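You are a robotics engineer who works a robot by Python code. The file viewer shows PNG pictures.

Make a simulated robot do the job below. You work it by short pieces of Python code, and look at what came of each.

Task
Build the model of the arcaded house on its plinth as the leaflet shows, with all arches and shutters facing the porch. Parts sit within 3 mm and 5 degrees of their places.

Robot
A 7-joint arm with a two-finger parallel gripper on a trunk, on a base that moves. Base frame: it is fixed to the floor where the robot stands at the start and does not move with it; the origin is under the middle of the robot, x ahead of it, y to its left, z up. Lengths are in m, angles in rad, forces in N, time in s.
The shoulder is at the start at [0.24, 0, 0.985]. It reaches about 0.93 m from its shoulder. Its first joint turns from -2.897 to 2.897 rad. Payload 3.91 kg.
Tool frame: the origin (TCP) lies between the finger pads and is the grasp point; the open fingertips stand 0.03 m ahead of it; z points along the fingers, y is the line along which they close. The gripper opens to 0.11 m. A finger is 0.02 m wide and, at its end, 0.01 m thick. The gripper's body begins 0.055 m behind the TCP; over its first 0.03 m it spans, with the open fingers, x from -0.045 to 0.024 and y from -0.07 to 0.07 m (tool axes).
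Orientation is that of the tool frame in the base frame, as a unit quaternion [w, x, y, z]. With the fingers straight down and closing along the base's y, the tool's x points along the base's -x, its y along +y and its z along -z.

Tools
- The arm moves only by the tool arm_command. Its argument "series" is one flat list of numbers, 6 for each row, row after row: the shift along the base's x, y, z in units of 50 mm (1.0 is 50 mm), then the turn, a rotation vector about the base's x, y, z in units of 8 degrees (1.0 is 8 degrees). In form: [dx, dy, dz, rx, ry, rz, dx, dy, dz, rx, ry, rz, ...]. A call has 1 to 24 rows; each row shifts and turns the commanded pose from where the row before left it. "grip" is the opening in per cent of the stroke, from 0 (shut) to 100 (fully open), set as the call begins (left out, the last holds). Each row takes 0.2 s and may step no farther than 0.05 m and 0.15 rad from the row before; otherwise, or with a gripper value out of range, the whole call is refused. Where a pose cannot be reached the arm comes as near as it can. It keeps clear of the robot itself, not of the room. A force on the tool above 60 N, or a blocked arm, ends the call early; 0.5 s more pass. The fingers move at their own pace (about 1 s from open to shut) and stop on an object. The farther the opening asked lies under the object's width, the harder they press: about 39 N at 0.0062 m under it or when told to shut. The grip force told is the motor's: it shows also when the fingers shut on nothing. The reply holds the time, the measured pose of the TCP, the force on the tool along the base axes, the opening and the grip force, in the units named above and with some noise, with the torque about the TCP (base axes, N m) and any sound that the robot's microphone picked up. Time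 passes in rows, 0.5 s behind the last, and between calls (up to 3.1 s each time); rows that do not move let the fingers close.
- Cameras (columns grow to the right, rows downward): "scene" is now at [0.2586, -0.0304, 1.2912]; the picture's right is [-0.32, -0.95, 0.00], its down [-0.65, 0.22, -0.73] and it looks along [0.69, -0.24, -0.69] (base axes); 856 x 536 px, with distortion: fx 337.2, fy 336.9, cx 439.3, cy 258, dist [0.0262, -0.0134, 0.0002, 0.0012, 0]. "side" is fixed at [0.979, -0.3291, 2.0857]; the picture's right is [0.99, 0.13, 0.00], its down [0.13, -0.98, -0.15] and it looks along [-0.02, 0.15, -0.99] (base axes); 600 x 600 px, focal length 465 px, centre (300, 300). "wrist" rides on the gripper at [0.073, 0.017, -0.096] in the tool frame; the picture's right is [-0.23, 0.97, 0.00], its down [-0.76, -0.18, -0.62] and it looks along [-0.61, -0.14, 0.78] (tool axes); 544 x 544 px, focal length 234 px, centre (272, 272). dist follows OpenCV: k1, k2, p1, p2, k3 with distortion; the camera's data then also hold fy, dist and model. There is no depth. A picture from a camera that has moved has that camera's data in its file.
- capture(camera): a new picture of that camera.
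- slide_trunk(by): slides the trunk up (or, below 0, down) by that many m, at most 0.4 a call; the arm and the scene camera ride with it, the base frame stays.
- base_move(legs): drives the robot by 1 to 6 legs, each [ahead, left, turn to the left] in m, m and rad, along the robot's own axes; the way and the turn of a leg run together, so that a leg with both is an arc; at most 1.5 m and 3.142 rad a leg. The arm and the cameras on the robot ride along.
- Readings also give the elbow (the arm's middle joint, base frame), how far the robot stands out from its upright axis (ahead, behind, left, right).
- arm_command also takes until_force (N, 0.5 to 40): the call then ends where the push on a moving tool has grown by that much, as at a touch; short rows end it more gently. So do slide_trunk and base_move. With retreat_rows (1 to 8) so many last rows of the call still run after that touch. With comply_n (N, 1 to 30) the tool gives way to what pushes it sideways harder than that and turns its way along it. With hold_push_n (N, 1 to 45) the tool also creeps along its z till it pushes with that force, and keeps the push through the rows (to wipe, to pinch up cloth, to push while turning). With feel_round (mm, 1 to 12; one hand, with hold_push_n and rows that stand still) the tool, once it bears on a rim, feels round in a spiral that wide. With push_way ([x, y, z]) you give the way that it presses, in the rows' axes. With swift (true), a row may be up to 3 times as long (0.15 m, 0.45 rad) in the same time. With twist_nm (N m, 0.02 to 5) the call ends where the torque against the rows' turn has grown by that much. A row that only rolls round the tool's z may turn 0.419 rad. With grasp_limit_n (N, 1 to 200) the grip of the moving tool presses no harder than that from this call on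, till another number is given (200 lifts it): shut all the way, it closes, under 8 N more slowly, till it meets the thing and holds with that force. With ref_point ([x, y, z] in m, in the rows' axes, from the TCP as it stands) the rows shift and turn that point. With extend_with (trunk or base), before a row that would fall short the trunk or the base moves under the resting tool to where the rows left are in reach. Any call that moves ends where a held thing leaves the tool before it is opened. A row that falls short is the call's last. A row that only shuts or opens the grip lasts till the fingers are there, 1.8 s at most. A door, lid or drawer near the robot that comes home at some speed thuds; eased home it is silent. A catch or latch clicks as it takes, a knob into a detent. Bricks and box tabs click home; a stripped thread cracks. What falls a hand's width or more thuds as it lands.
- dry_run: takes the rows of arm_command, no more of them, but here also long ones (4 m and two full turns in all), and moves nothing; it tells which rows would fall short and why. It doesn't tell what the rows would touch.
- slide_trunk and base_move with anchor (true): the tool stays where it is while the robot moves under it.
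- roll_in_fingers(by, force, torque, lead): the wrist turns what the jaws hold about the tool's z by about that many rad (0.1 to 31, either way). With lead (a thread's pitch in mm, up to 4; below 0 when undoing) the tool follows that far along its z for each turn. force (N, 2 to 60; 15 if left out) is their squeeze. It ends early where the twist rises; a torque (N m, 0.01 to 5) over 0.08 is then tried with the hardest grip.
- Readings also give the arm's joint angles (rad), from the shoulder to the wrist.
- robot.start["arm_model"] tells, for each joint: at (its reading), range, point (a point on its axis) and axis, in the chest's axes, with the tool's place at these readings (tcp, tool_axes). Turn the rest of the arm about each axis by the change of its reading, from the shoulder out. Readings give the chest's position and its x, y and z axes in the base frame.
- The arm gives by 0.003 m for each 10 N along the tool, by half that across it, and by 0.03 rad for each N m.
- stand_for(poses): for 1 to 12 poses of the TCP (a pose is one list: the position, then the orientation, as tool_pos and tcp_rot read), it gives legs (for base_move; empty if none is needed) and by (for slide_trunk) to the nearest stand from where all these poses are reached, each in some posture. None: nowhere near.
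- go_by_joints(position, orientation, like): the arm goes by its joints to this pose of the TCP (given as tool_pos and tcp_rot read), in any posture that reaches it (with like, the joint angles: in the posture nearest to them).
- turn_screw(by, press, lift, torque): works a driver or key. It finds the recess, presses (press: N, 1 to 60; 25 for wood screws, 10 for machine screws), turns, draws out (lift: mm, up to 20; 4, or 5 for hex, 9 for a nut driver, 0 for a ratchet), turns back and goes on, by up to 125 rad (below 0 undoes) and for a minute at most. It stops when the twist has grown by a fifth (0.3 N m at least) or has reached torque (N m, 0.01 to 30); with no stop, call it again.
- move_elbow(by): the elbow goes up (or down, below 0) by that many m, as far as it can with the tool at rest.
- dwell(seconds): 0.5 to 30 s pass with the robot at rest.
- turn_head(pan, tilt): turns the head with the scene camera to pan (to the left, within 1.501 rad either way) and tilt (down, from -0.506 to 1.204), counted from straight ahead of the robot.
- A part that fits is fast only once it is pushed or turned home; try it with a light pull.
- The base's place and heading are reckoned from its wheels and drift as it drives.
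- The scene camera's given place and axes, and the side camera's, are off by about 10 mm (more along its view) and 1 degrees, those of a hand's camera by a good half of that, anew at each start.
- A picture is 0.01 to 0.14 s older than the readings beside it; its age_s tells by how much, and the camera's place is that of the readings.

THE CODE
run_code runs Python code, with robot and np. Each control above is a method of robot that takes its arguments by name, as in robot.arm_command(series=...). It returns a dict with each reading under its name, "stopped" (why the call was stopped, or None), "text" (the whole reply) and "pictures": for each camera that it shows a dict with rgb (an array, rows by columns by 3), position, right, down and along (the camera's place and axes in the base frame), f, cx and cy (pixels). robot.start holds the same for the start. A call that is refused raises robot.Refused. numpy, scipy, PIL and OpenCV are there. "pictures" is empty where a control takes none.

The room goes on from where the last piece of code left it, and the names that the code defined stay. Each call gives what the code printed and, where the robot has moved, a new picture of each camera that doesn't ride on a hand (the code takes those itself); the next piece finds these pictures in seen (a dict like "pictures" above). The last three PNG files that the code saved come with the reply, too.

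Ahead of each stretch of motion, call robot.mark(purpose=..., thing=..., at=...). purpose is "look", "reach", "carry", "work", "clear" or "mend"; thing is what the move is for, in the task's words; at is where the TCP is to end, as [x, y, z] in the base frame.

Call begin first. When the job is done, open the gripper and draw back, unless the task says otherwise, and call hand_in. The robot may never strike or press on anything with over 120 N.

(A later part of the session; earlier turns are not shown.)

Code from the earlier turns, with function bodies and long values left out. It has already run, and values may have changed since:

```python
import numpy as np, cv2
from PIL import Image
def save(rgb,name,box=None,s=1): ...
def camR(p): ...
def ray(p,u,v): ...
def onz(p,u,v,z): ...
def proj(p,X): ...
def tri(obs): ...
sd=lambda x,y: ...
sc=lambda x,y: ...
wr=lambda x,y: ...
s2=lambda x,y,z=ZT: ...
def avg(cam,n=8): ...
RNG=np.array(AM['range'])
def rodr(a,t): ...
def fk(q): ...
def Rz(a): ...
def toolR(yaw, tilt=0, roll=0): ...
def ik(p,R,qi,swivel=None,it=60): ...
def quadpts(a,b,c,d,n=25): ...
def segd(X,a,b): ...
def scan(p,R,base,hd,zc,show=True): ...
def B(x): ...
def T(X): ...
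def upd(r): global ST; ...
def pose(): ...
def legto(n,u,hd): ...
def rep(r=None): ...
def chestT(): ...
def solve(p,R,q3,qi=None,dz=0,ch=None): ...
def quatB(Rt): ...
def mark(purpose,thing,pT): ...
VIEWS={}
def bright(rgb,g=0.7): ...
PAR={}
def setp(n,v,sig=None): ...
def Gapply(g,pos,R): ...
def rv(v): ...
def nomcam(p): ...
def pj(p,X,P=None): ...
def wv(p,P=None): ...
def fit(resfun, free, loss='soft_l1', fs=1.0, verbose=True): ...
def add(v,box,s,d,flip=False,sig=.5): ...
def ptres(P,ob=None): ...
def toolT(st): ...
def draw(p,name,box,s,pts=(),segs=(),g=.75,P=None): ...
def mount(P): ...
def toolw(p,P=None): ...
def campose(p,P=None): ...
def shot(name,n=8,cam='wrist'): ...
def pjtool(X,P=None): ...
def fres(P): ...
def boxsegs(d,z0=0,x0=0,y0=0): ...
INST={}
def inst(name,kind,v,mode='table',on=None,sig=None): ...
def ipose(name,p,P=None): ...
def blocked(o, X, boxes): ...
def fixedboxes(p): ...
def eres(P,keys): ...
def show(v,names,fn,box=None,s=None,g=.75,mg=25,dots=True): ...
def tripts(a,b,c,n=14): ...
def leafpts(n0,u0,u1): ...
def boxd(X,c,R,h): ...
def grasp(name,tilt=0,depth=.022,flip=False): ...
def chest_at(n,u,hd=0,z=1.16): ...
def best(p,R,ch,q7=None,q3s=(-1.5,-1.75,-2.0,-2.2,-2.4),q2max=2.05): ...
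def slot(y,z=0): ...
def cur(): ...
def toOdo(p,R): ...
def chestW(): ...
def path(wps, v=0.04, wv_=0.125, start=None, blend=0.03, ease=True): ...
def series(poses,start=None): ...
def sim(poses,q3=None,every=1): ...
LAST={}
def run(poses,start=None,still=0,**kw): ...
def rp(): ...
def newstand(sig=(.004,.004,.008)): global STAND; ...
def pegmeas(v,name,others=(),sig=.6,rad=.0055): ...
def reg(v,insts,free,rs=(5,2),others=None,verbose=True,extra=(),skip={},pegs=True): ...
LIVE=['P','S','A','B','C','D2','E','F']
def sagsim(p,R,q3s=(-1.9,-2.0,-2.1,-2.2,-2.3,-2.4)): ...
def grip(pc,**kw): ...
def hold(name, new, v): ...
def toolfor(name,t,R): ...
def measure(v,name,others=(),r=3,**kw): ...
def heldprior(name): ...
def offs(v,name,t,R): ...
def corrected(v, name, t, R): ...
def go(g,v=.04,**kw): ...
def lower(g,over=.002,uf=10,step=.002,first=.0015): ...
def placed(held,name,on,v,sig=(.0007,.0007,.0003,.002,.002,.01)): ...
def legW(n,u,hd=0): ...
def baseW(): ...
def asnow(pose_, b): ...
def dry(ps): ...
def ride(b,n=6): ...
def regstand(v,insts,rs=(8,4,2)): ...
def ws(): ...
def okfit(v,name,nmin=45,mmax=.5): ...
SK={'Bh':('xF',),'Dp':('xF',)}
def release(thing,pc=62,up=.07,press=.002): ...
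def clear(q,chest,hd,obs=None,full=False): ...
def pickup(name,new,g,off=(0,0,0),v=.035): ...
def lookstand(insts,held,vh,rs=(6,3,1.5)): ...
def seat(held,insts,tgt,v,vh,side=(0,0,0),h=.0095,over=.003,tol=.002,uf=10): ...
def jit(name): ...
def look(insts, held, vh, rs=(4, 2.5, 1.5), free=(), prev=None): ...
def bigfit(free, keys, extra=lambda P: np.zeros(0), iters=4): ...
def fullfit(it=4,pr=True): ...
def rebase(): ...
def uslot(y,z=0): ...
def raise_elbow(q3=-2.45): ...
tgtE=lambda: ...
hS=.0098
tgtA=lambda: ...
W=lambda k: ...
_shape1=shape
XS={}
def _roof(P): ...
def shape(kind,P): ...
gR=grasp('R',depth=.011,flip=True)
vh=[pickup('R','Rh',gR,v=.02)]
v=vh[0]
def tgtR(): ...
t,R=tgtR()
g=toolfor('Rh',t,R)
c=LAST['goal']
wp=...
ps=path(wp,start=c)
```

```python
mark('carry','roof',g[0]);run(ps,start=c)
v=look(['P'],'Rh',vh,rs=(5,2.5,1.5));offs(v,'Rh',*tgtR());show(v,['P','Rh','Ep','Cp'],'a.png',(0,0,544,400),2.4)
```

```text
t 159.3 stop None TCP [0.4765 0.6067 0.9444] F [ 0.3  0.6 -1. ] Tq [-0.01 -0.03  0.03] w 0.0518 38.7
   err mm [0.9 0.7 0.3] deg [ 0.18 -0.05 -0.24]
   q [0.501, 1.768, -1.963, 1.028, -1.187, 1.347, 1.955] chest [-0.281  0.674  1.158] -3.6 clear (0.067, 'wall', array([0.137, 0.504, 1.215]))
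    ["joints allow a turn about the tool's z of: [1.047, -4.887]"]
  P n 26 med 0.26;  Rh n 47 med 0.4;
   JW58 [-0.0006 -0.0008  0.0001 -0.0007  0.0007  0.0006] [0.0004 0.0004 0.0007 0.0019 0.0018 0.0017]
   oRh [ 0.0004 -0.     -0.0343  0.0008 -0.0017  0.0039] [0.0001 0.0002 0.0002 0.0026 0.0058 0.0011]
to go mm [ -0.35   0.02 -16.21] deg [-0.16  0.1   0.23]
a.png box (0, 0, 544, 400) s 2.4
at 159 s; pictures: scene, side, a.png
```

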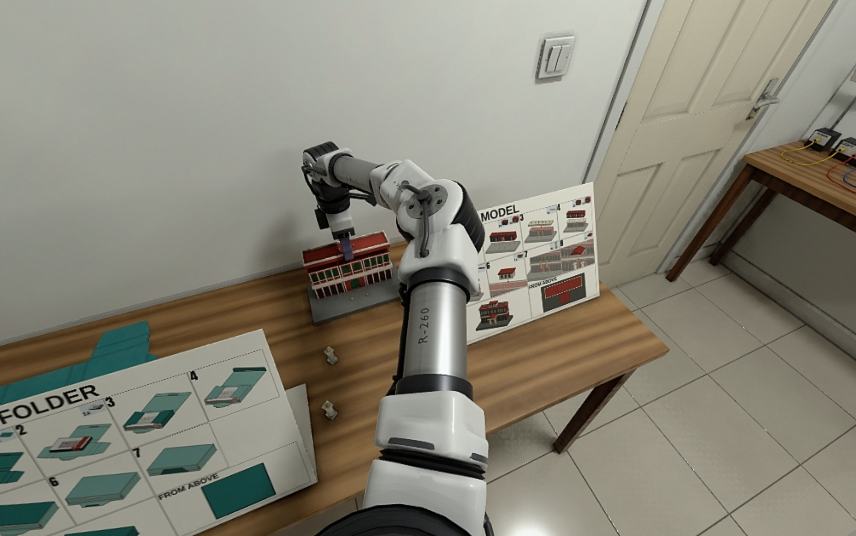

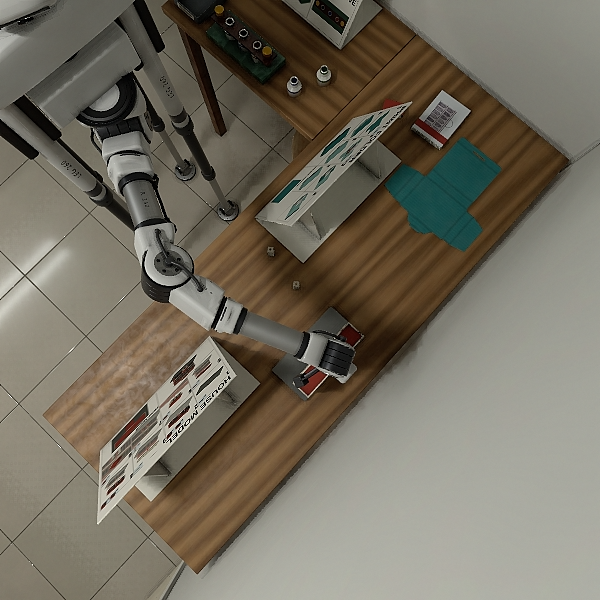

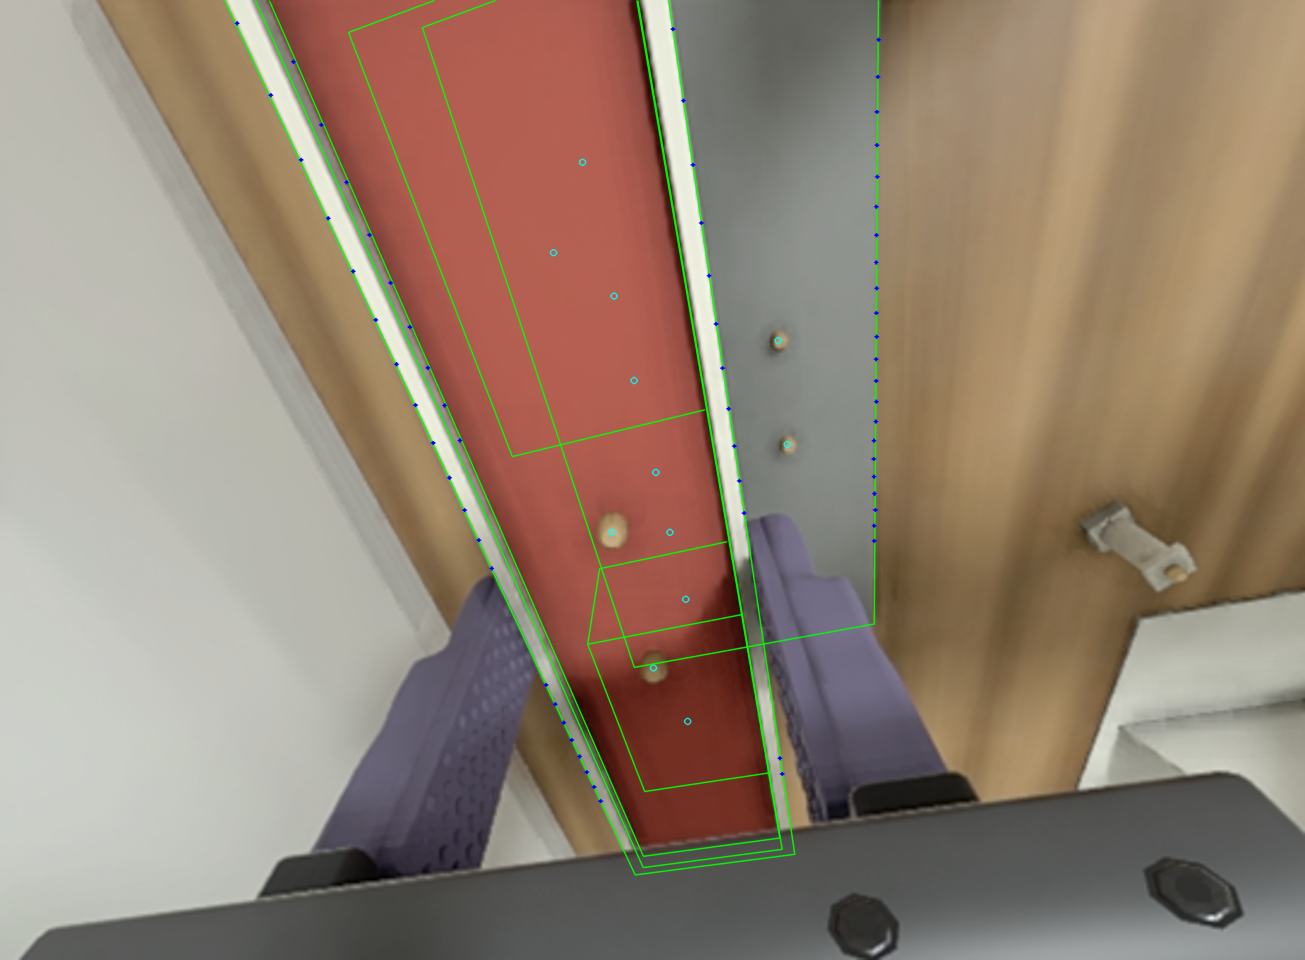

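```python
vh.append(v);g=corrected(v,'Rh',*tgtR());c=LAST['goal'];mark('carry','roof',g[0])
ps=[(g[0]+[0,0,h],g[1]) for h in[.0135,.0105,.008,.006,.004,.002,0,-.0015,-.003]]
r=run(ps,start=c,until_force=10);print(r['stopped'])
v=look(['P'],'Rh',[],rs=(2.5,1.5));offs(v,'Rh',*tgtR());show(v,['P','Rh'],'a.png',(0,0,544,400),2.4)
p=shot('C30',cam='scene');save(bright(p['rgb'],.8),'b.png',(290,200,420,330),8)
```

```text
to go mm [ -0.35   0.02 -16.21] deg [-0.16  0.1   0.23]
t 161.3 stop None TCP [0.4766 0.6066 0.9289] F [ 1.2 -0.3  5.2] Tq [ 0.15 -0.02 -0.04] w 0.0518 38.9
   err mm [1.3 0.5 4. ] deg [ 0.03 -0.24 -0.21]
   q [0.501, 1.747, -1.976, 1.031, -1.201, 1.325, 1.955] chest [-0.281  0.673  1.158] -3.6 clear (0.068, 'wall', array([0.137, 0.504, 1.207]))
    ["joints allow a turn about the tool's z of: [1.047, -4.887]"]
None
  P n 26 med 0.16;  Rh n 46 med 0.25;
   JW59 [-0.0014 -0.0003  0.0004 -0.      0.0014  0.0007] [0.0004 0.0004 0.0007 0.0019 0.0019 0.0017]
   oRh [ 0.0004 -0.0002 -0.0344  0.0012  0.0001  0.0037] [0.0001 0.0003 0.0003 0.0031 0.0059 0.0015]
to go mm [ 0.31 -0.19 -0.92] deg [ 0.09  0.05 -0.02]
a.png box (0, 0, 544, 400) s 2.4
at 161 s; pictures: scene, side, a.png, b.png
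```

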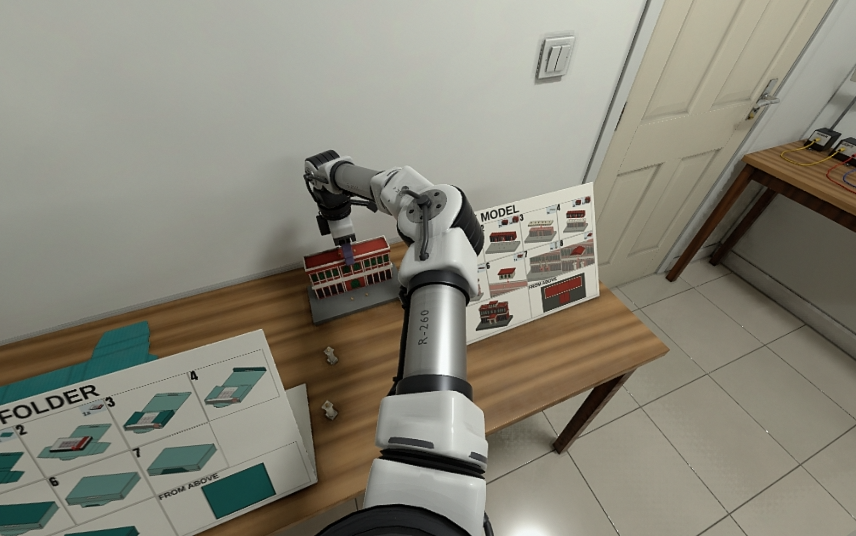

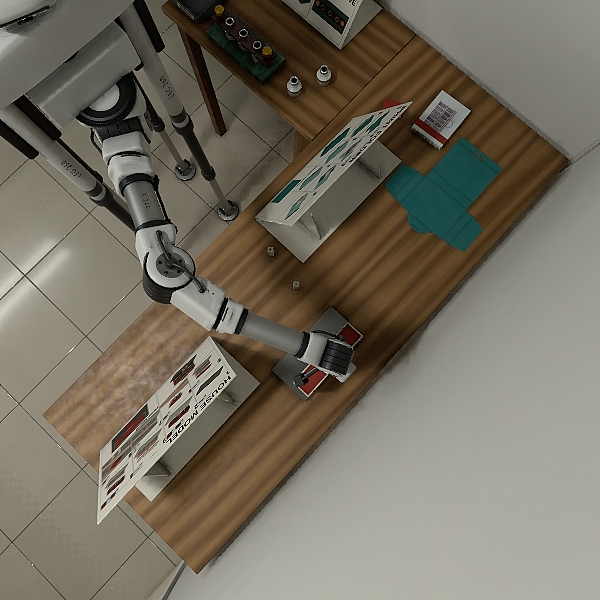

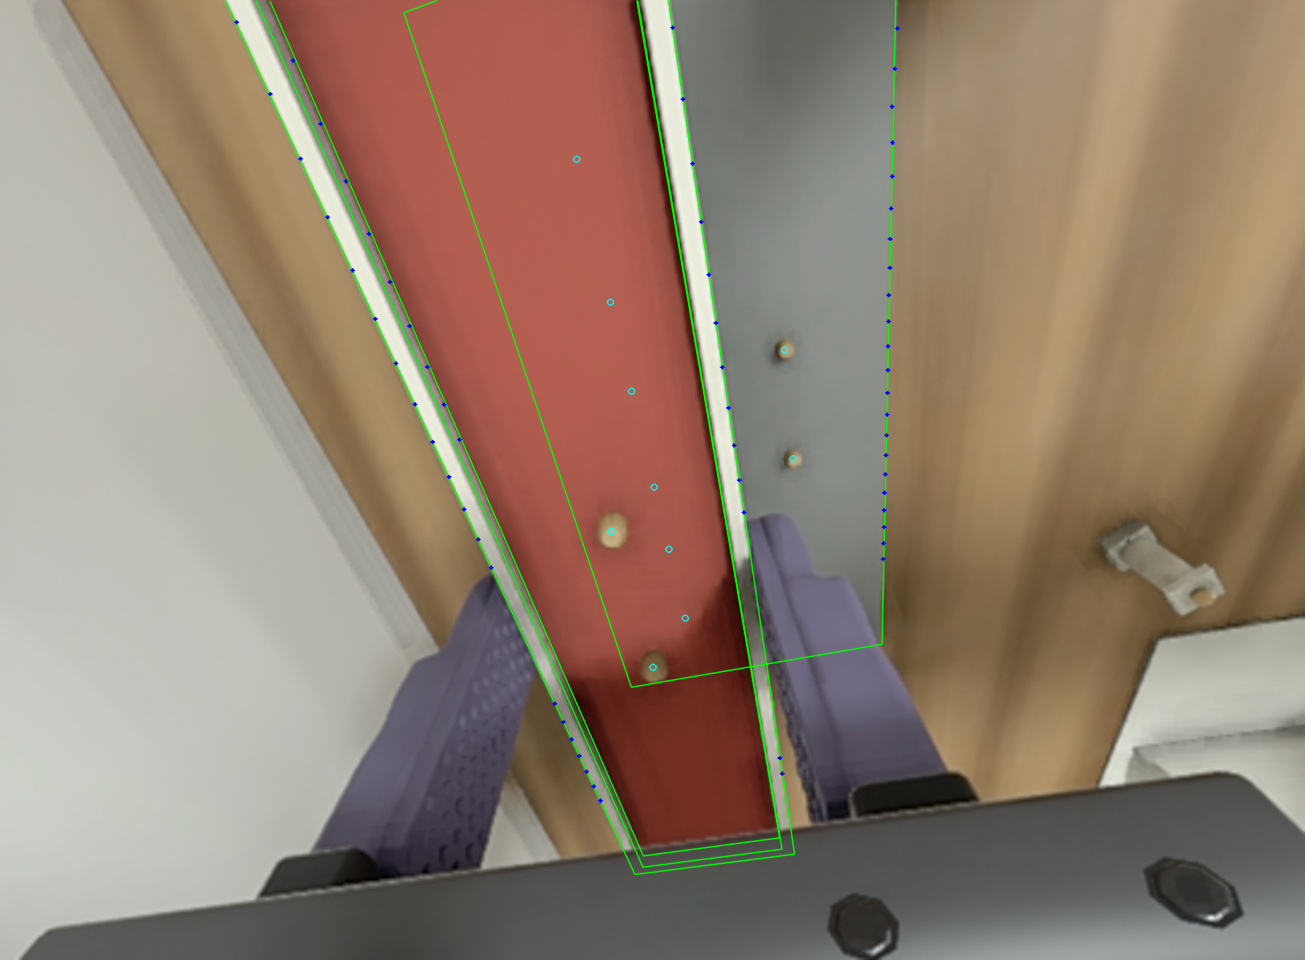

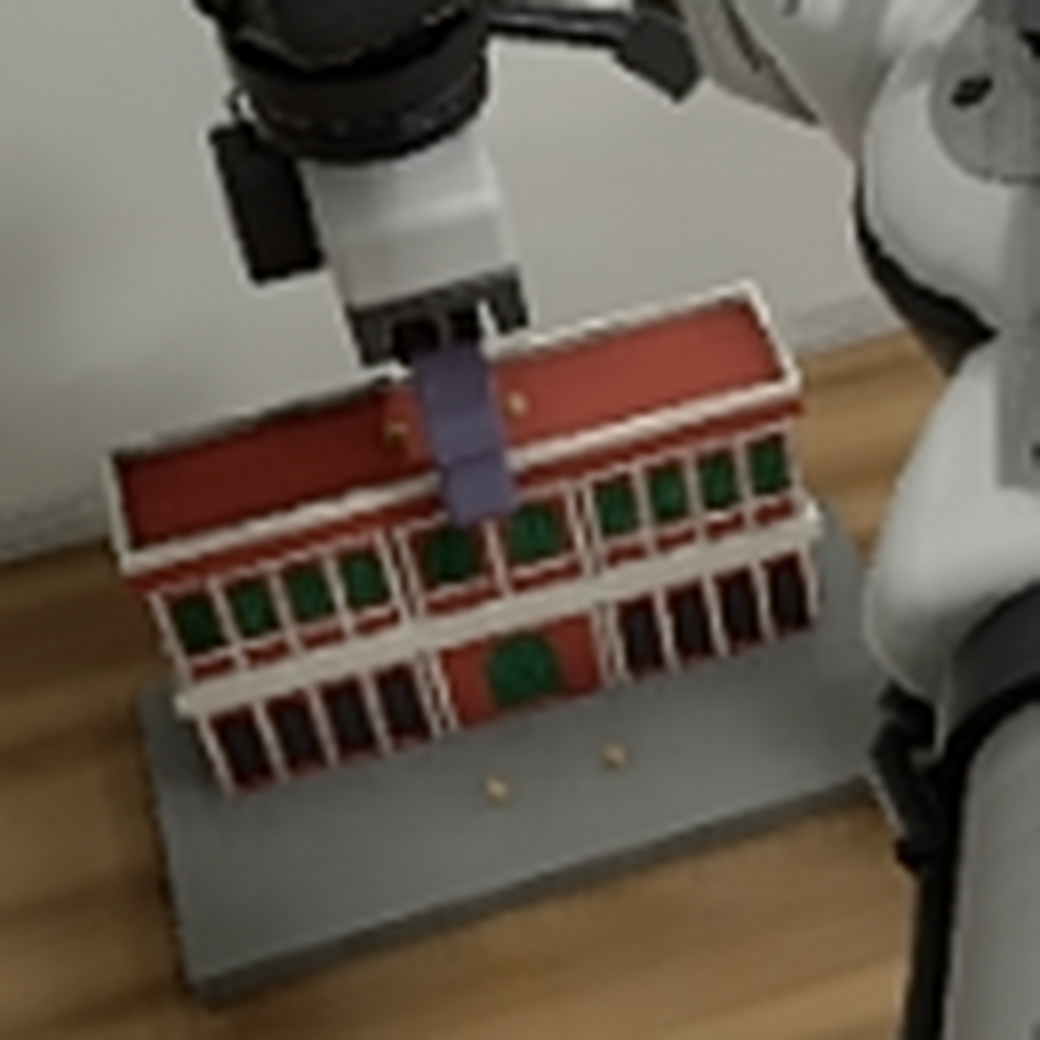

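```python
Xl=np.array([.12,1.28,.80]);lst=[]
for k,p in VIEWS.items():
    u=pj(p,Xl)[0];o=campose(p)[0];H,Wd=p['rgb'].shape[:2]
    if 0<u[0]<Wd and 0<u[1]<H and (Xl-o)@campose(p)[1][:,2]>0: print(k,u.round(0),o.round(2),np.linalg.norm(o-Xl).round(2),end=' | ');lst.append((k,u))
tiles=[]
for k,u in lst:
    im=Image.fromarray(bright(VIEWS[k]['rgb'],.75)).crop((int(u[0]-35),int(u[1]-35),int(u[0]+35),int(u[1]+35))).resize((280,280),Image.BICUBIC);a=np.array(im);cv2.putText(a,k,(5,20),0,.7,(255,255,0),2);tiles.append(a)
while len(tiles)%5: tiles.append(tiles[0]*0)
Image.fromarray(np.vstack([np.hstack(tiles[i:i+5]) for i in range(0,len(tiles),5)])).save('a.png')
p=shot('S30',cam='side');save(bright(p['rgb'],.75),'b.png',(300,30,480,210),6)
```

```text
W0 [498. 345.] [-0.15  0.53  1.17] 0.88 | C0 [136. 210.] [-0.33  0.38  1.31] 1.12 | S0 [390. 107.] [0.44 0.55 2.07] 1.5 | C2 [ 90. 459.] [-0.11  0.35  1.48] 1.18 | S7 [390. 107.] [0.44 0.55 2.07] 1.5 | C10 [368. 306.] [-0.03  0.36  1.48] 1.16 | W19 [507. 466.] [0.45 0.55 0.94] 0.82 | W20 [508. 470.] [0.45 0.54 0.94] 0.82 | W21 [515. 478.] [0.45 0.54 0.93] 0.82 | W22 [493. 446.] [0.46 0.54 0.99] 0.83 | W23 [493. 446.] [0.46 0.54 0.99] 0.83 | W24 [536. 407.] [0.51 0.86 0.96] 0.6 | W36 [184. 431.] [0.53 0.01 0.96] 1.34 | W37 [180. 448.] [0.51 0.02 0.9 ] 1.32 | W50 [476. 416.] [0.46 0.54 1.04] 0.85 | W51 [477. 418.] [0.46 0.54 1.04] 0.84 | W52 [480. 421.] [0.46 0.54 1.03] 0.84 | W53 [479. 421.] [0.46 0.54 1.03] 0.84 | W54 [492. 443.] [0.46 0.54 0.99] 0.83 | W55 [473. 415.] [0.45 0.54 1.05] 0.85 | W58 [478. 423.] [0.46 0.54 1.03] 0.84 | W59 [481. 432.] [0.46 0.54 1.01] 0.84 |
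at 161 s; pictures: a.png, b.png
```

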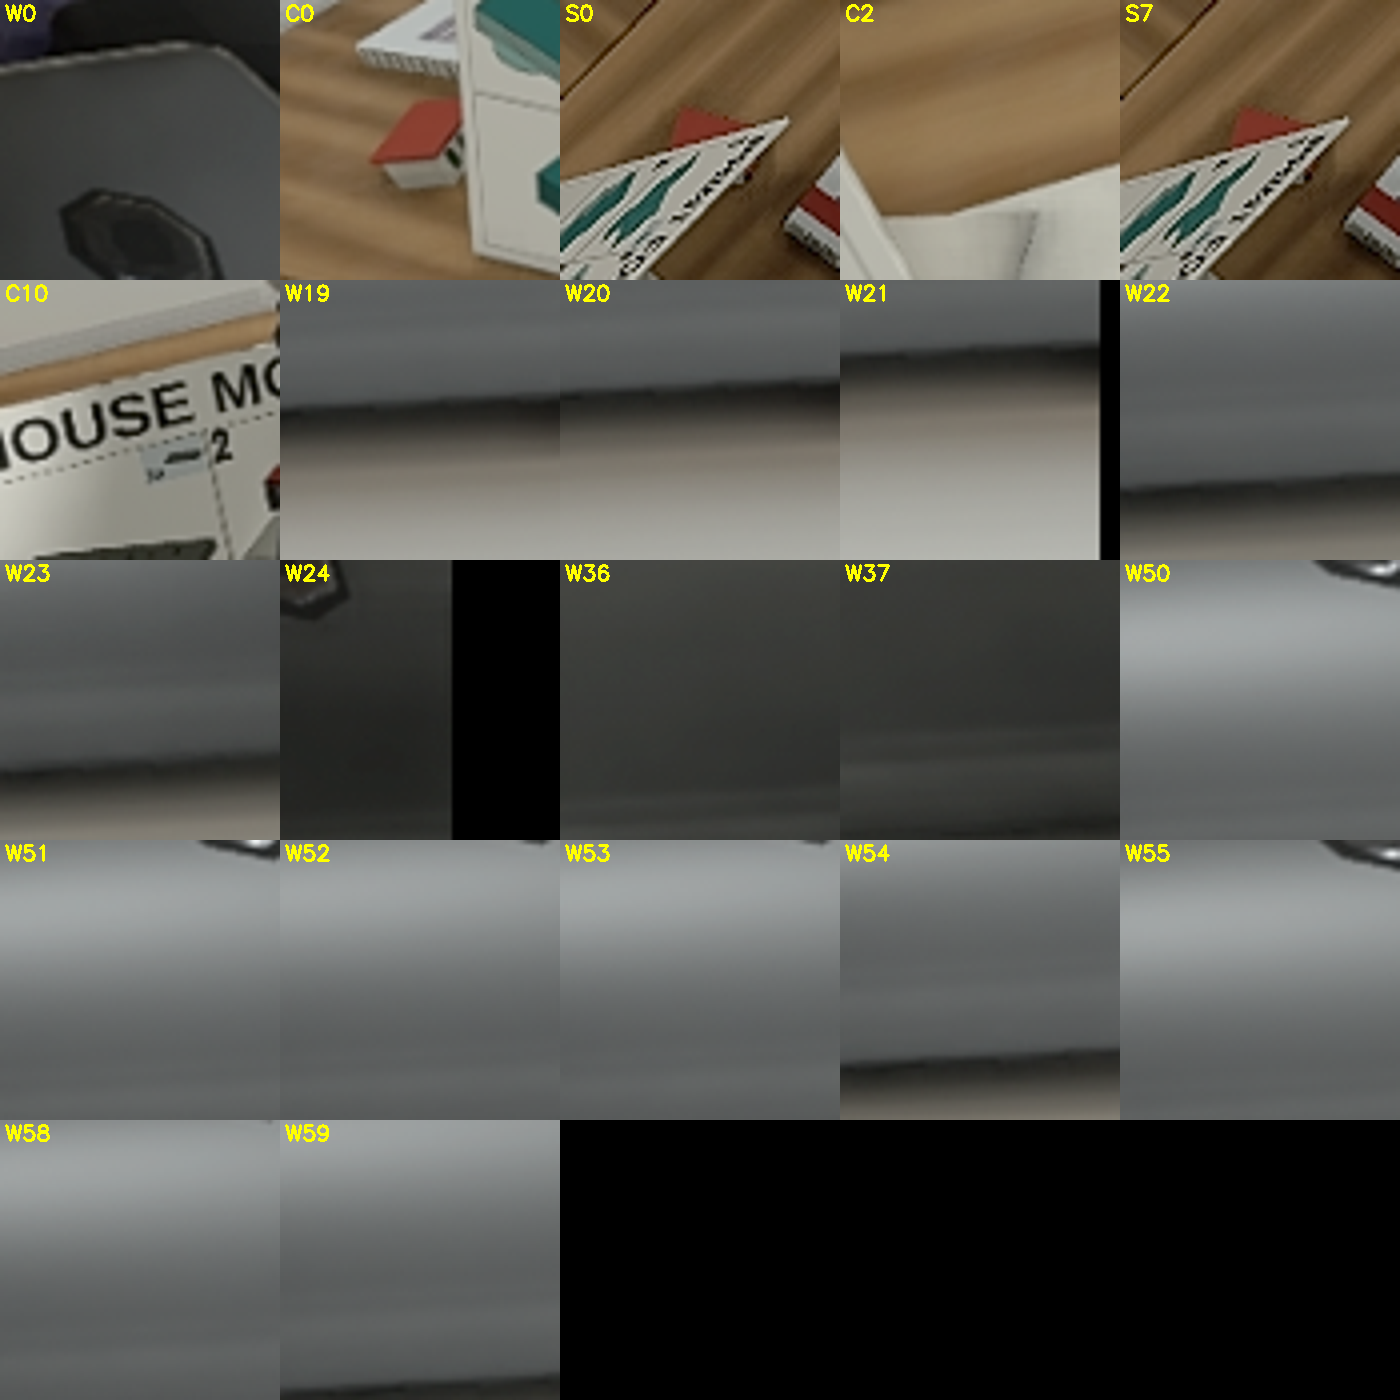

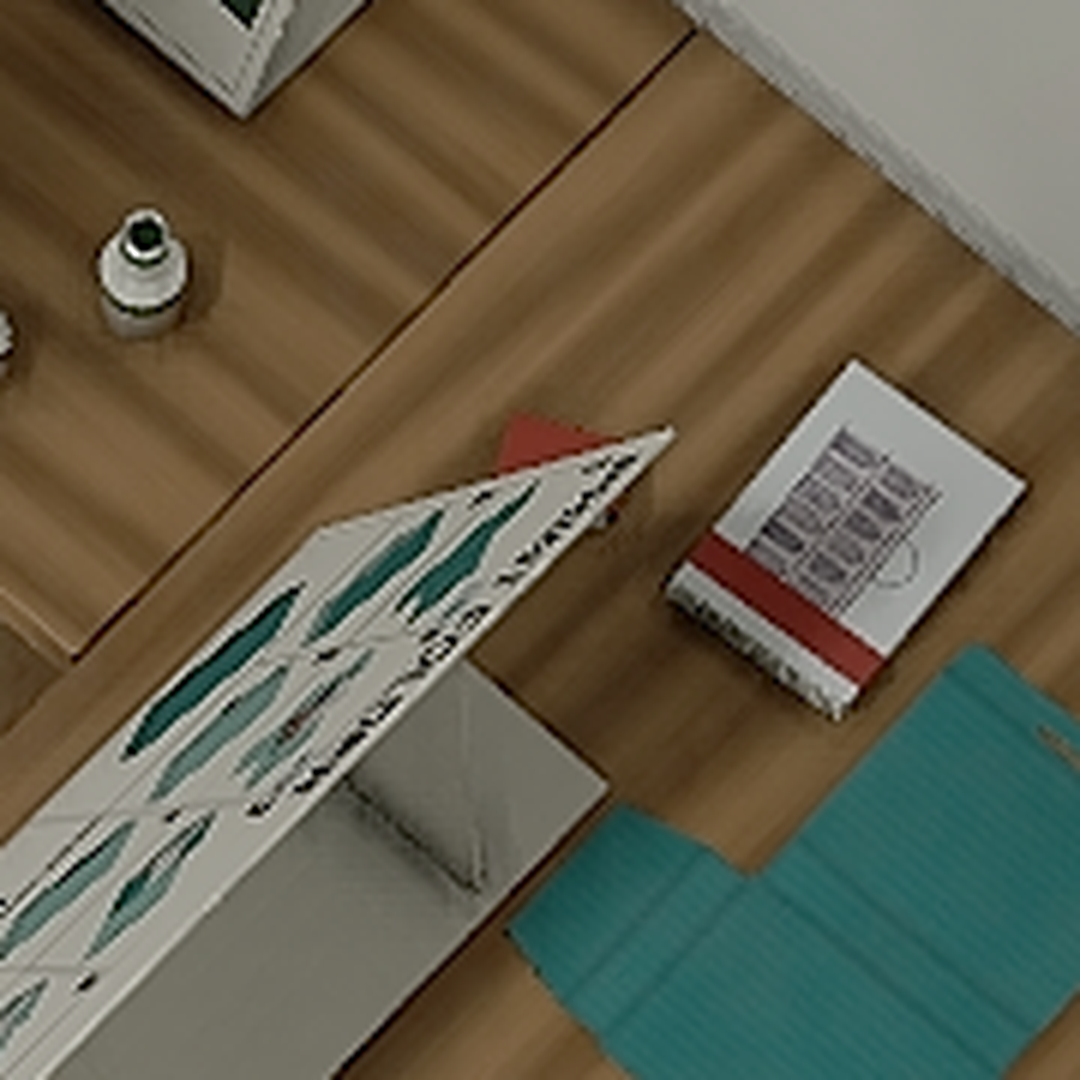

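```python
save(bright(VIEWS['C0']['rgb'],.75),'a.png',(111,185,161,235),20)
save(bright(VIEWS['S30']['rgb'],.6),'b.png',(370,85,420,135),20)
for z in(.805,.815,.825):
    print(z,[onz(W('C0'),*u,z).round(4)[:2] for u in[(123.5,215),(136,200.3),(143.5,213)]],[onz(W('S30'),*u,z).round(4)[:2] for u in[(385.8,98.3),(403.3,103.3),(382.8,108.7),(402.5,115.8)]])
print([onz(W('C0'),*u,.7785).round(4)[:2] for u in[(131,222.3),(144.8,220.3)]])
print(baseW(),chestW())
```

```text
0.805 [array([0.091 , 1.2803]), array([0.1466, 1.3051]), array([0.1105, 1.2421])] [array([0.0935, 1.289 ]), array([0.1415, 1.3119]), array([0.1086, 1.2584]), array([0.1655, 1.2807])]
0.815 [array([0.0826, 1.2624]), array([0.1371, 1.2867]), array([0.1017, 1.225 ])] [array([0.0962, 1.2832]), array([0.1439, 1.3059]), array([0.1111, 1.2528]), array([0.1676, 1.2749])]
0.825 [array([0.0742, 1.2445]), array([0.1276, 1.2683]), array([0.0929, 1.2079])] [array([0.0988, 1.2773]), array([0.1462, 1.2998]), array([0.1137, 1.2472]), array([0.1697, 1.2691])]
[array([0.0956, 1.2841]), array([0.1113, 1.259 ])]
(array([-0.4195,  0.6808,  0.    ]), np.float64(-0.06339353741587048)) (array([-0.2812,  0.6734,  1.1578]), np.float64(-0.06339353741587048))
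at 161 s; pictures: a.png, b.png
```

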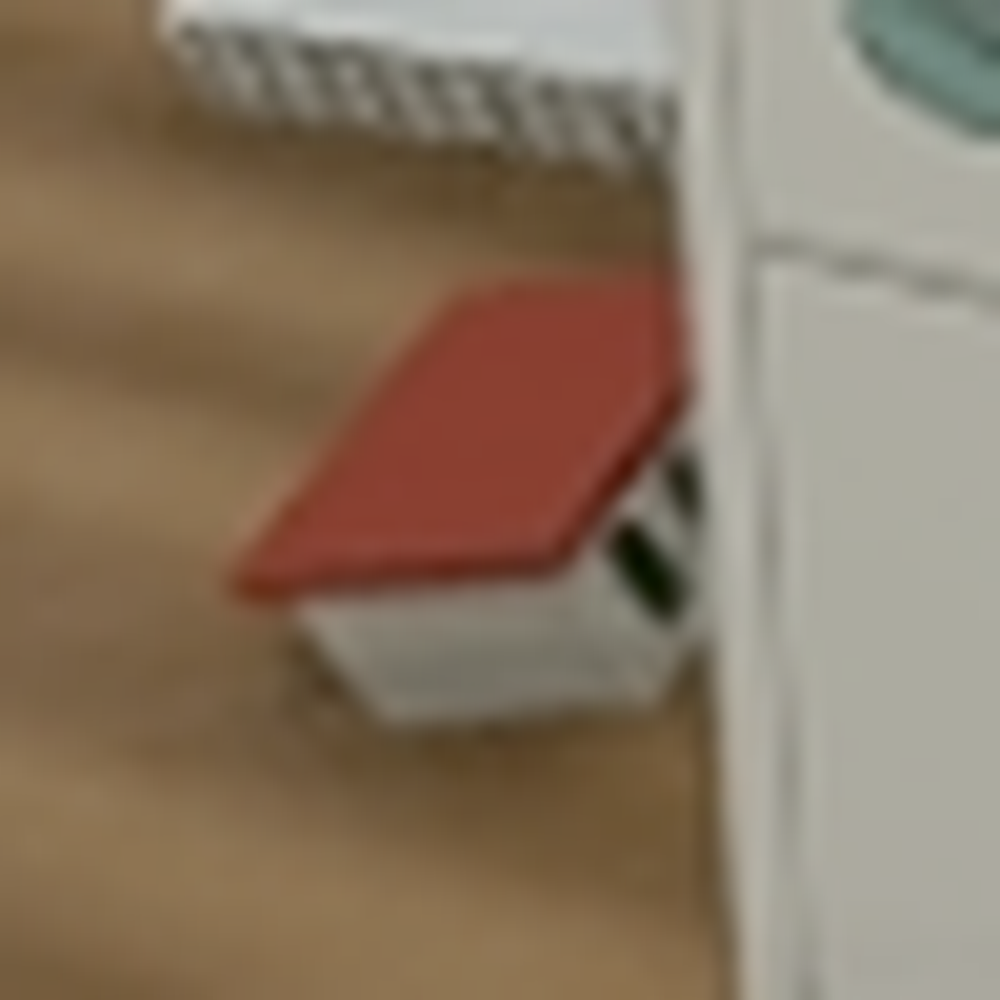

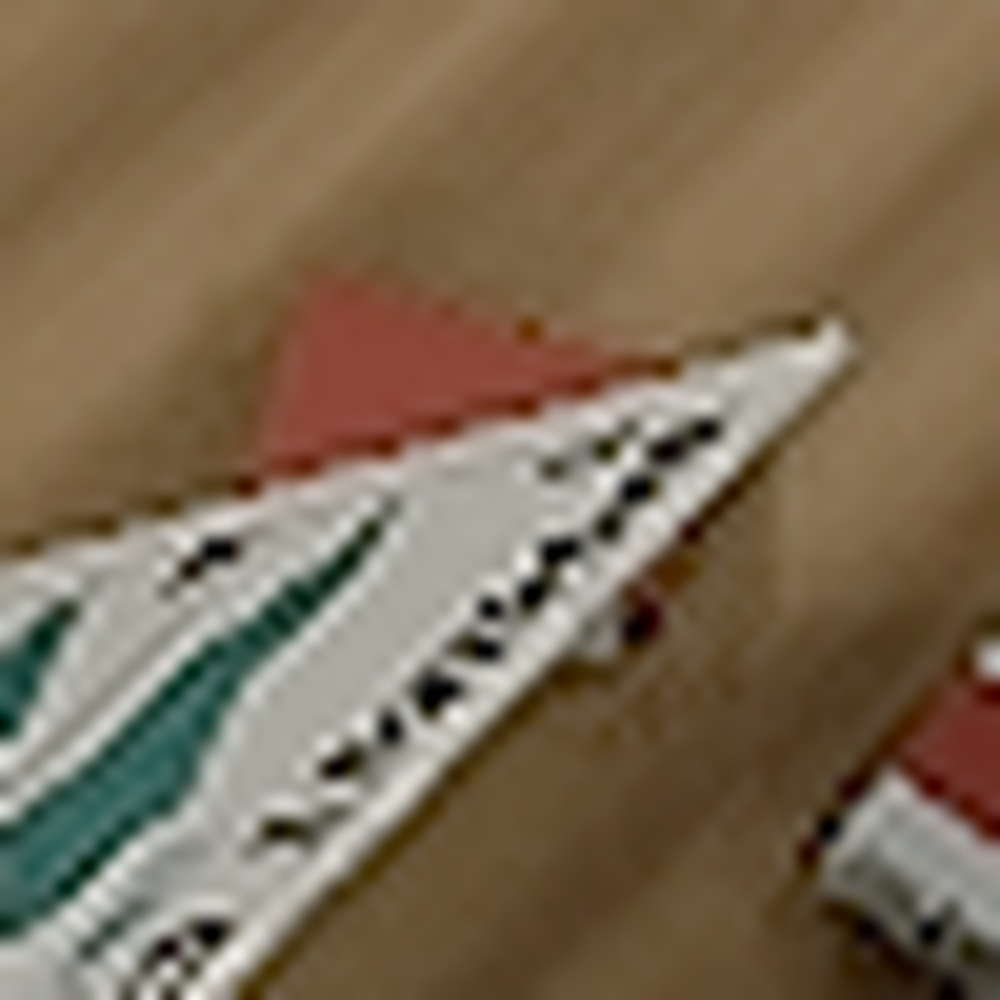

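```python
pL=np.array([.130,1.282,.8230])
def scan(p,R,ch,q3s=np.arange(-2.6,-1.0,.15)):
    out=[]
    for q3 in q3s:
        b_=best(p,R,ch,q3s=(q3,),q2max=2.1)
        if b_: out.append(b_)
    return out
for yaw in(24.5,204.5):
    for st in[(-.4195,.6808,-.0634),(-.42,.68,.3),(-.42,.68,.6),(-.35,.70,.3),(-.35,.70,.6),(-.32,.70,.9)]:
        o=scan(pL,toolR(np.radians(yaw)),chest_at(*st));print(yaw,st,[(round(x[1],2),x[0],x[2]) for x in o])
        if o: print('     ',max(o,key=lambda x:x[0])[3])
print(RNG)
```

```text
24.5 (-0.4195, 0.6808, -0.0634) [(np.float64(-2.45), 0.012, 'body'), (np.float64(-2.3), 0.012, 'body'), (np.float64(-2.15), 0.012, 'body'), (np.float64(-2.0), 0.012, 'body'), (np.float64(-1.85), 0.012, 'body'), (np.float64(-1.7), 0.012, 'body'), (np.float64(-1.55), 0.012, 'body'), (np.float64(-1.4), 0.012, 'body'), (np.float64(-1.25), 0.012, 'body'), (np.float64(-1.1), 0.012, 'body')]
      [-0.95  1.64 -2.45  0.68 -0.78  1.13  0.92]
24.5 (-0.42, 0.68, 0.3) [(np.float64(-2.45), 0.012, 'body'), (np.float64(-2.3), 0.012, 'body'), (np.float64(-2.15), 0.012, 'body'), (np.float64(-2.0), 0.012, 'body'), (np.float64(-1.85), 0.011, 'wrist'), (np.float64(-1.7), 0.001, 'el'), (np.float64(-1.55), -0.007, 'el'), (np.float64(-1.4), -0.012, 'el'), (np.float64(-1.25), -0.013, 'el'), (np.float64(-1.1), -0.011, 'el')]
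      [-0.35  1.83 -2.45  1.2  -0.88  0.92  1.07]
24.5 (-0.42, 0.68, 0.6) [(np.float64(-2.45), 0.012, 'body'), (np.float64(-2.3), 0.012, 'body'), (np.float64(-2.15), 0.012, 'body'), (np.float64(-2.0), 0.012, 'body'), (np.float64(-1.85), 0.011, 'wrist'), (np.float64(-1.7), 0.0, 'el'), (np.float64(-1.55), -0.008, 'el'), (np.float64(-1.4), -0.012, 'el'), (np.float64(-1.25), -0.012, 'el'), (np.float64(-1.1), -0.008, 'el')]
      [ 0.11  1.9  -2.45  1.39 -0.93  0.85  1.06]
24.5 (-0.35, 0.7, 0.3) [(np.float64(-2.45), 0.012, 'body'), (np.float64(-2.3), 0.012, 'body'), (np.float64(-2.15), 0.012, 'body'), (np.float64(-2.0), 0.004, 'wrist'), (np.float64(-1.85), -0.014, 'el'), (np.float64(-1.7), -0.041, 'el'), (np.float64(-1.55), -0.053, 'el'), (np.float64(-1.4), -0.056, 'el'), (np.float64(-1.25), -0.055, 'el'), (np.float64(-1.1), -0.05, 'el')]
      [-0.36  1.92 -2.45  1.46 -0.96  0.82  1.28]
24.5 (-0.35, 0.7, 0.6) [(np.float64(-2.45), 0.012, 'body'), (np.float64(-2.3), 0.012, 'body'), (np.float64(-2.15), 0.012, 'body'), (np.float64(-2.0), 0.005, 'wrist'), (np.float64(-1.85), -0.016, 'el'), (np.float64(-1.7), -0.044, 'el'), (np.float64(-1.55), -0.052, 'el'), (np.float64(-1.4), -0.054, 'el'), (np.float64(-1.25), -0.05, 'el'), (np.float64(-1.1), -0.044, 'el')]
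      [ 0.09  1.98 -2.45  1.64 -1.03  0.75  1.28]
24.5 (-0.32, 0.7, 0.9) [(np.float64(-2.45), 0.012, 'body'), (np.float64(-2.3), 0.012, 'body'), (np.float64(-2.15), 0.012, 'body'), (np.float64(-2.0), 0.006, 'wrist'), (np.float64(-1.85), -0.017, 'el'), (np.float64(-1.7), -0.042, 'el'), (np.float64(-1.55), -0.049, 'el'), (np.float64(-1.4), -0.048, 'el'), (np.float64(-1.25), -0.043, 'el')]
      [ 0.52  2.02 -2.45  1.77 -1.1   0.7   1.28]
204.5 (-0.4195, 0.6808, -0.0634) [(np.float64(-2.45), 0.02, 'body'), (np.float64(-2.3), 0.02, 'body'), (np.float64(-2.15), 0.02, 'body'), (np.float64(-2.0), 0.02, 'body'), (np.float64(-1.85), 0.02, 'body'), (np.float64(-1.7), 0.02, 'wrist'), (np.float64(-1.55), 0.018, 'wrist'), (np.float64(-1.4), 0.017, 'wrist'), (np.float64(-1.25), 0.016, 'wrist'), (np.float64(-1.1), 0.016, 'wrist')]
      [-0.95  1.64 -2.45  0.68 -0.78  1.13 -2.22]
204.5 (-0.42, 0.68, 0.3) [(np.float64(-2.45), 0.02, 'body'), (np.float64(-2.3), 0.02, 'body'), (np.float64(-2.15), 0.02, 'body'), (np.float64(-2.0), 0.016, 'wrist'), (np.float64(-1.85), 0.01, 'wrist'), (np.float64(-1.7), 0.001, 'el'), (np.float64(-1.55), -0.007, 'el'), (np.float64(-1.4), -0.012, 'el'), (np.float64(-1.25), -0.013, 'el'), (np.float64(-1.1), -0.011, 'el')]
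      [-0.35  1.83 -2.45  1.2  -0.88  0.92 -2.08]
204.5 (-0.42, 0.68, 0.6) [(np.float64(-2.45), 0.02, 'body'), (np.float64(-2.3), 0.02, 'body'), (np.float64(-2.15), 0.02, 'body'), (np.float64(-2.0), 0.017, 'wrist'), (np.float64(-1.85), 0.011, 'wrist'), (np.float64(-1.7), 0.0, 'el'), (np.float64(-1.55), -0.008, 'el'), (np.float64(-1.4), -0.012, 'el'), (np.float64(-1.25), -0.012, 'el'), (np.float64(-1.1), -0.008, 'el')]
      [ 0.11  1.9  -2.45  1.39 -0.93  0.85 -2.09]
204.5 (-0.35, 0.7, 0.3) [(np.float64(-2.45), 0.02, 'body'), (np.float64(-2.3), 0.02, 'body'), (np.float64(-2.15), 0.013, 'wrist'), (np.float64(-2.0), 0.004, 'wrist'), (np.float64(-1.85), -0.014, 'el'), (np.float64(-1.7), -0.041, 'el'), (np.float64(-1.55), -0.053, 'el'), (np.float64(-1.4), -0.056, 'el'), (np.float64(-1.25), -0.055, 'el'), (np.float64(-1.1), -0.05, 'el')]
      [-0.36  1.92 -2.45  1.46 -0.96  0.82 -1.86]
204.5 (-0.35, 0.7, 0.6) [(np.float64(-2.45), 0.02, 'body'), (np.float64(-2.3), 0.02, 'body'), (np.float64(-2.15), 0.015, 'wrist'), (np.float64(-2.0), 0.005, 'wrist'), (np.float64(-1.85), -0.016, 'el'), (np.float64(-1.7), -0.044, 'el'), (np.float64(-1.55), -0.052, 'el'), (np.float64(-1.4), -0.054, 'el'), (np.float64(-1.25), -0.05, 'el'), (np.float64(-1.1), -0.044, 'el')]
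      [ 0.09  1.98 -2.45  1.64 -1.03  0.75 -1.86]
204.5 (-0.32, 0.7, 0.9) [(np.float64(-2.45), 0.02, 'body'), (np.float64(-2.3), 0.02, 'body'), (np.float64(-2.15), 0.016, 'wrist'), (np.float64(-2.0), 0.006, 'wrist'), (np.float64(-1.85), -0.017, 'el'), (np.float64(-1.7), -0.042, 'el'), (np.float64(-1.55), -0.049, 'el'), (np.float64(-1.4), -0.048, 'el'), (np.float64(-1.25), -0.043, 'el')]
      [ 0.52  2.02 -2.45  1.77 -1.1   0.7  -1.86]
[[-2.8623  2.8623]
 [-1.1519  2.1642]
 [-2.5656  2.5656]
 [ 0.0349  2.5656]
 [-2.8623  2.8623]
 [-2.0071  2.0071]
 [-3.002   3.002 ]]
at 161 s; pictures: none, as the robot has not moved
```

```python
c=LAST['goal'];RL=toolR(np.radians(24.5))
wp=[(c[0]+[0,0,.05],c[1]),(np.array([.43,.72,1.07]),toolR(np.radians(-70))),(np.array([.33,.93,1.125]),toolR(np.radians(-30))),(np.array([.21,1.17,1.125]),toolR(np.radians(10))),(np.array([.14,1.29,1.08]),RL),(np.array([.13,1.295,.95]),RL)]
ps=path(wp,v=.045,start=c);print(len(ps));sim(ps,every=2)
print(dry(ps+[(pL,RL)]))
for z in(.95,.9,.86,.825): 
    print(z)
    for q3 in(-1.6,-2.0,-2.3):
        b_=best(np.array([.13,1.282,z]),RL,chestW(),q3s=(q3,));print('  ',b_[3],clear(b_[3],*chestW(),full=True)) if b_ else print('none')
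```

```text
24
0 [0.475 0.606 0.939] [ 0.5   1.76 -1.97  1.04 -1.19  1.34  1.95]  (0.069, 'wall', array([0.136, 0.503, 1.214]))
2 [0.461 0.642 1.005] [ 0.51  1.87 -1.91  1.13 -1.15  1.41  1.93]  (0.082, 'wall', array([0.129, 0.507, 1.253]))
4 [0.435 0.707 1.058] [ 0.48  1.96 -1.83  1.24 -1.12  1.47  1.88]  (0.107, 'wall', array([0.125, 0.523, 1.286]))
6 [0.401 0.78  1.086] [ 0.42  2.01 -1.77  1.34 -1.1   1.49  1.82]  (0.132, 'fing', array([0.127, 0.545, 1.303]))
8 [0.366 0.855 1.105] [ 0.32  2.03 -1.72  1.39 -1.09  1.52  1.73]  (0.107, 'fing', array([0.133, 0.578, 1.312]))
10 [0.33  0.93  1.123] [ 0.18  2.04 -1.68  1.38 -1.09  1.56  1.63]  (0.092, 'fing', array([0.14 , 0.622, 1.317]))
12 [0.29  1.009 1.125] [ 0.01  2.02 -1.68  1.34 -1.11  1.58  1.54]  (0.072, 'fing', array([0.146, 0.678, 1.312]))
14 [0.25  1.089 1.125] [-0.2   1.99 -1.69  1.23 -1.14  1.61  1.41]  (0.057, 'fing', array([0.141, 0.746, 1.302]))
16 [0.21  1.169 1.122] [-0.43  1.95 -1.71  1.05 -1.18  1.65  1.24]  (0.048, 'fing', array([0.119, 0.821, 1.287]))
18 [0.167 1.243 1.098] [-0.68  1.88 -1.75  0.82 -1.23  1.65  1.09]  (0.025, 'fing', array([0.08 , 0.894, 1.261]))
20 [0.138 1.291 1.048] [-0.86  1.78 -1.79  0.62 -1.27  1.62  0.97]  (0.052, 'fing', array([0.042, 0.943, 1.225]))
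22 [0.131 1.294 0.964] [-0.84  1.68 -1.82  0.69 -1.31  1.49  1.02]  (0.044, 'fing', array([0.052, 0.942, 1.188]))
23 [0.13  1.295 0.95 ] [-0.84  1.66 -1.83  0.7  -1.31  1.47  1.02]  (0.045, 'fing', array([0.052, 0.943, 1.181]))
every row is in reach
0.95
   [-0.76  1.58 -1.6   0.81 -1.54  1.56  1.08] {'up': 0.119, 'el': 0.083, 'fore': 0.094, 'wrist': 0.084, 'neck': 0.08, 'body': 0.039, 'cam': 0.074, 'fing': 0.031, 'wall': 0.39}
   [-0.8   1.74 -2.    0.81 -1.14  1.39  1.04] {'up': 0.157, 'el': 0.117, 'fore': 0.105, 'wrist': 0.095, 'neck': 0.08, 'body': 0.04, 'cam': 0.075, 'fing': 0.032, 'wall': 0.391}
   [-0.87  1.85 -2.3   0.81 -0.84  1.29  0.97] {'up': 0.192, 'el': 0.148, 'fore': 0.116, 'wrist': 0.106, 'neck': 0.083, 'body': 0.042, 'cam': 0.077, 'fing': 0.034, 'wall': 0.392}
0.9
   [-0.77  1.5  -1.6   0.79 -1.6   1.5   1.07] {'up': 0.104, 'el': 0.057, 'fore': 0.061, 'wrist': 0.051, 'neck': 0.067, 'body': 0.028, 'cam': 0.074, 'fing': 0.033, 'wall': 0.391}
   [-0.81  1.66 -2.    0.79 -1.2   1.34  1.04] {'up': 0.137, 'el': 0.088, 'fore': 0.072, 'wrist': 0.062, 'neck': 0.068, 'body': 0.029, 'cam': 0.075, 'fing': 0.033, 'wall': 0.392}
   [-0.87  1.76 -2.3   0.79 -0.89  1.23  0.98] {'up': 0.166, 'el': 0.111, 'fore': 0.076, 'wrist': 0.066, 'neck': 0.065, 'body': 0.026, 'cam': 0.073, 'fing': 0.031, 'wall': 0.388}
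0.86
   [-0.79  1.44 -1.6   0.75 -1.64  1.45  1.05] {'up': 0.099, 'el': 0.045, 'fore': 0.045, 'wrist': 0.035, 'neck': 0.061, 'body': 0.021, 'cam': 0.075, 'fing': 0.036, 'wall': 0.392}
   [-0.82  1.59 -2.    0.75 -1.23  1.3   1.03] {'up': 0.123, 'el': 0.066, 'fore': 0.049, 'wrist': 0.039, 'neck': 0.058, 'body': 0.018, 'cam': 0.073, 'fing': 0.033, 'wall': 0.389}
   [-0.89  1.69 -2.3   0.75 -0.92  1.2   0.97] {'up': 0.152, 'el': 0.092, 'fore': 0.061, 'wrist': 0.051, 'neck': 0.061, 'body': 0.021, 'cam': 0.075, 'fing': 0.035, 'wall': 0.392}
0.825
   [-0.81  1.39 -1.6   0.69 -1.67  1.41  1.03] {'up': 0.097, 'el': 0.036, 'fore': 0.028, 'wrist': 0.018, 'neck': 0.054, 'body': 0.011, 'cam': 0.074, 'fing': 0.043, 'wall': 0.386}
   [-0.85  1.53 -2.    0.69 -1.26  1.27  1.01] {'up': 0.119, 'el': 0.057, 'fore': 0.039, 'wrist': 0.029, 'neck': 0.057, 'body': 0.014, 'cam': 0.076, 'fing': 0.043, 'wall': 0.391}
   [-0.9   1.62 -2.3   0.69 -0.94  1.17  0.96] {'up': 0.139, 'el': 0.073, 'fore': 0.041, 'wrist': 0.031, 'neck': 0.054, 'body': 0.011, 'cam': 0.074, 'fing': 0.044, 'wall': 0.386}
at 161 s; pictures: scene, side
```

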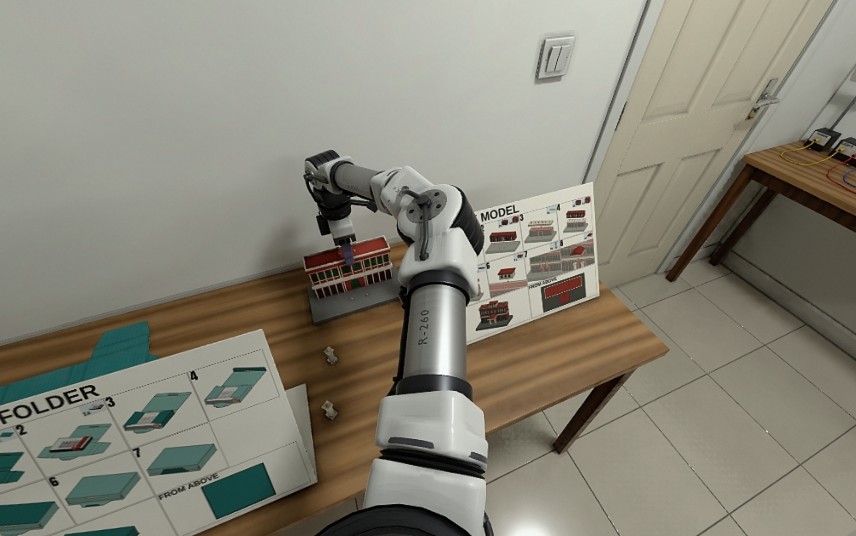

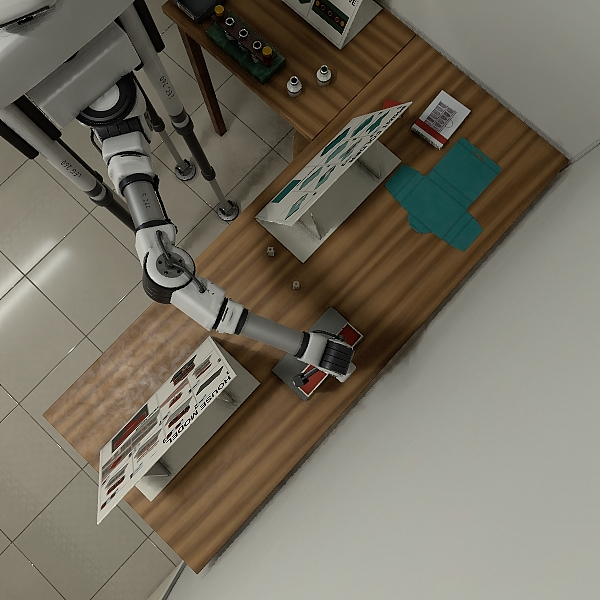

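```python
print(onz(W('S30'),412,101.5,1.044),onz(W('S30'),353.3,117.5,.783))
c=LAST['goal'];p_,R_=cur();mark('clear','roof',p_+[0,0,.05])
run([(np.r_[c[0][:2],p_[2]+.0005],c[1])],start=c,grip=64,still=1)
placed('Rh','Rp','Sp',[-.0003,0,hS+.0452,0,0,.003])
c=LAST['goal']
wp=[(c[0]+[0,0,.05],c[1]),(np.array([.43,.72,1.07]),toolR(np.radians(-70))),(np.array([.33,.93,1.13]),toolR(np.radians(-30))),(np.array([.21,1.17,1.135]),toolR(np.radians(10))),(np.array([.14,1.29,1.115]),RL),(np.array([.13,1.295,.97]),RL)]
ps=path(wp,v=.045,start=c);print(len(ps));sim(ps[14:],every=2)
mark('reach','lantern',pL);run(ps,start=c)
v=ws();save(bright(VIEWS[v]['rgb'],.8),'a.png',(0,0,544,400),2.4)
```

```text
[0.2091 1.1852 1.044 ] [0.057  1.1904 0.783 ]
t 162.2 stop None TCP [0.4762 0.6061 0.929 ] F [ 0.4  0.1 -0.3] Tq [-0.03  0.01 -0.03] w 0.0707 0.1
   err mm [ 0.9  0.  -0.4] deg [ 0.14 -0.04 -0.21]
   q [0.499, 1.751, -1.976, 1.031, -1.199, 1.33, 1.955] chest [-0.281  0.674  1.158] -3.6 clear (0.068, 'wall', array([0.138, 0.504, 1.208]))
    ["joints allow a turn about the tool's z of: [1.047, -4.887]"]
24
0 [0.247 1.096 1.133] [-0.22  2.   -1.68  1.21 -1.13  1.63  1.4 ]  (0.064, 'fing', array([0.139, 0.752, 1.304]))
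2 [0.206 1.176 1.133] [-0.46  1.96 -1.7   1.01 -1.17  1.67  1.22]  (0.059, 'fing', array([0.114, 0.829, 1.289]))
4 [0.162 1.253 1.121] [-0.74  1.9  -1.75  0.72 -1.23  1.7   1.04]  (0.05, 'fing', array([0.064, 0.91 , 1.267]))
6 [0.137 1.292 1.069] [-0.88  1.8  -1.78  0.58 -1.27  1.65  0.95]  (0.057, 'fing', array([0.036, 0.947, 1.234]))
8 [0.131 1.295 0.984] [-0.84  1.7  -1.81  0.69 -1.3   1.52  1.01]  (0.045, 'fing', array([0.051, 0.942, 1.197]))
9 [0.13  1.295 0.97 ] [-0.84  1.69 -1.82  0.7  -1.31  1.5   1.02]  (0.045, 'fing', array([0.052, 0.942, 1.19 ]))
t 167.4 stop None TCP [0.1302 1.2946 0.9702] F [ 0.1 -0.5 -0.8] Tq [-0.   -0.01  0.03] w 0.0707 0.0
   err mm [ 0.2 -0.4  0.2] deg [-0.1  -0.06 -0.24]
   q [-0.826, 1.658, -1.738, 0.703, -1.386, 1.531, 1.031] chest [-0.281  0.674  1.157] -3.6 clear (0.044, 'fing', array([0.054, 0.94 , 1.183]))
    ["joints allow a turn about the tool's z of: [1.92, -4.014]"]
at 167 s; pictures: scene, side, a.png
```

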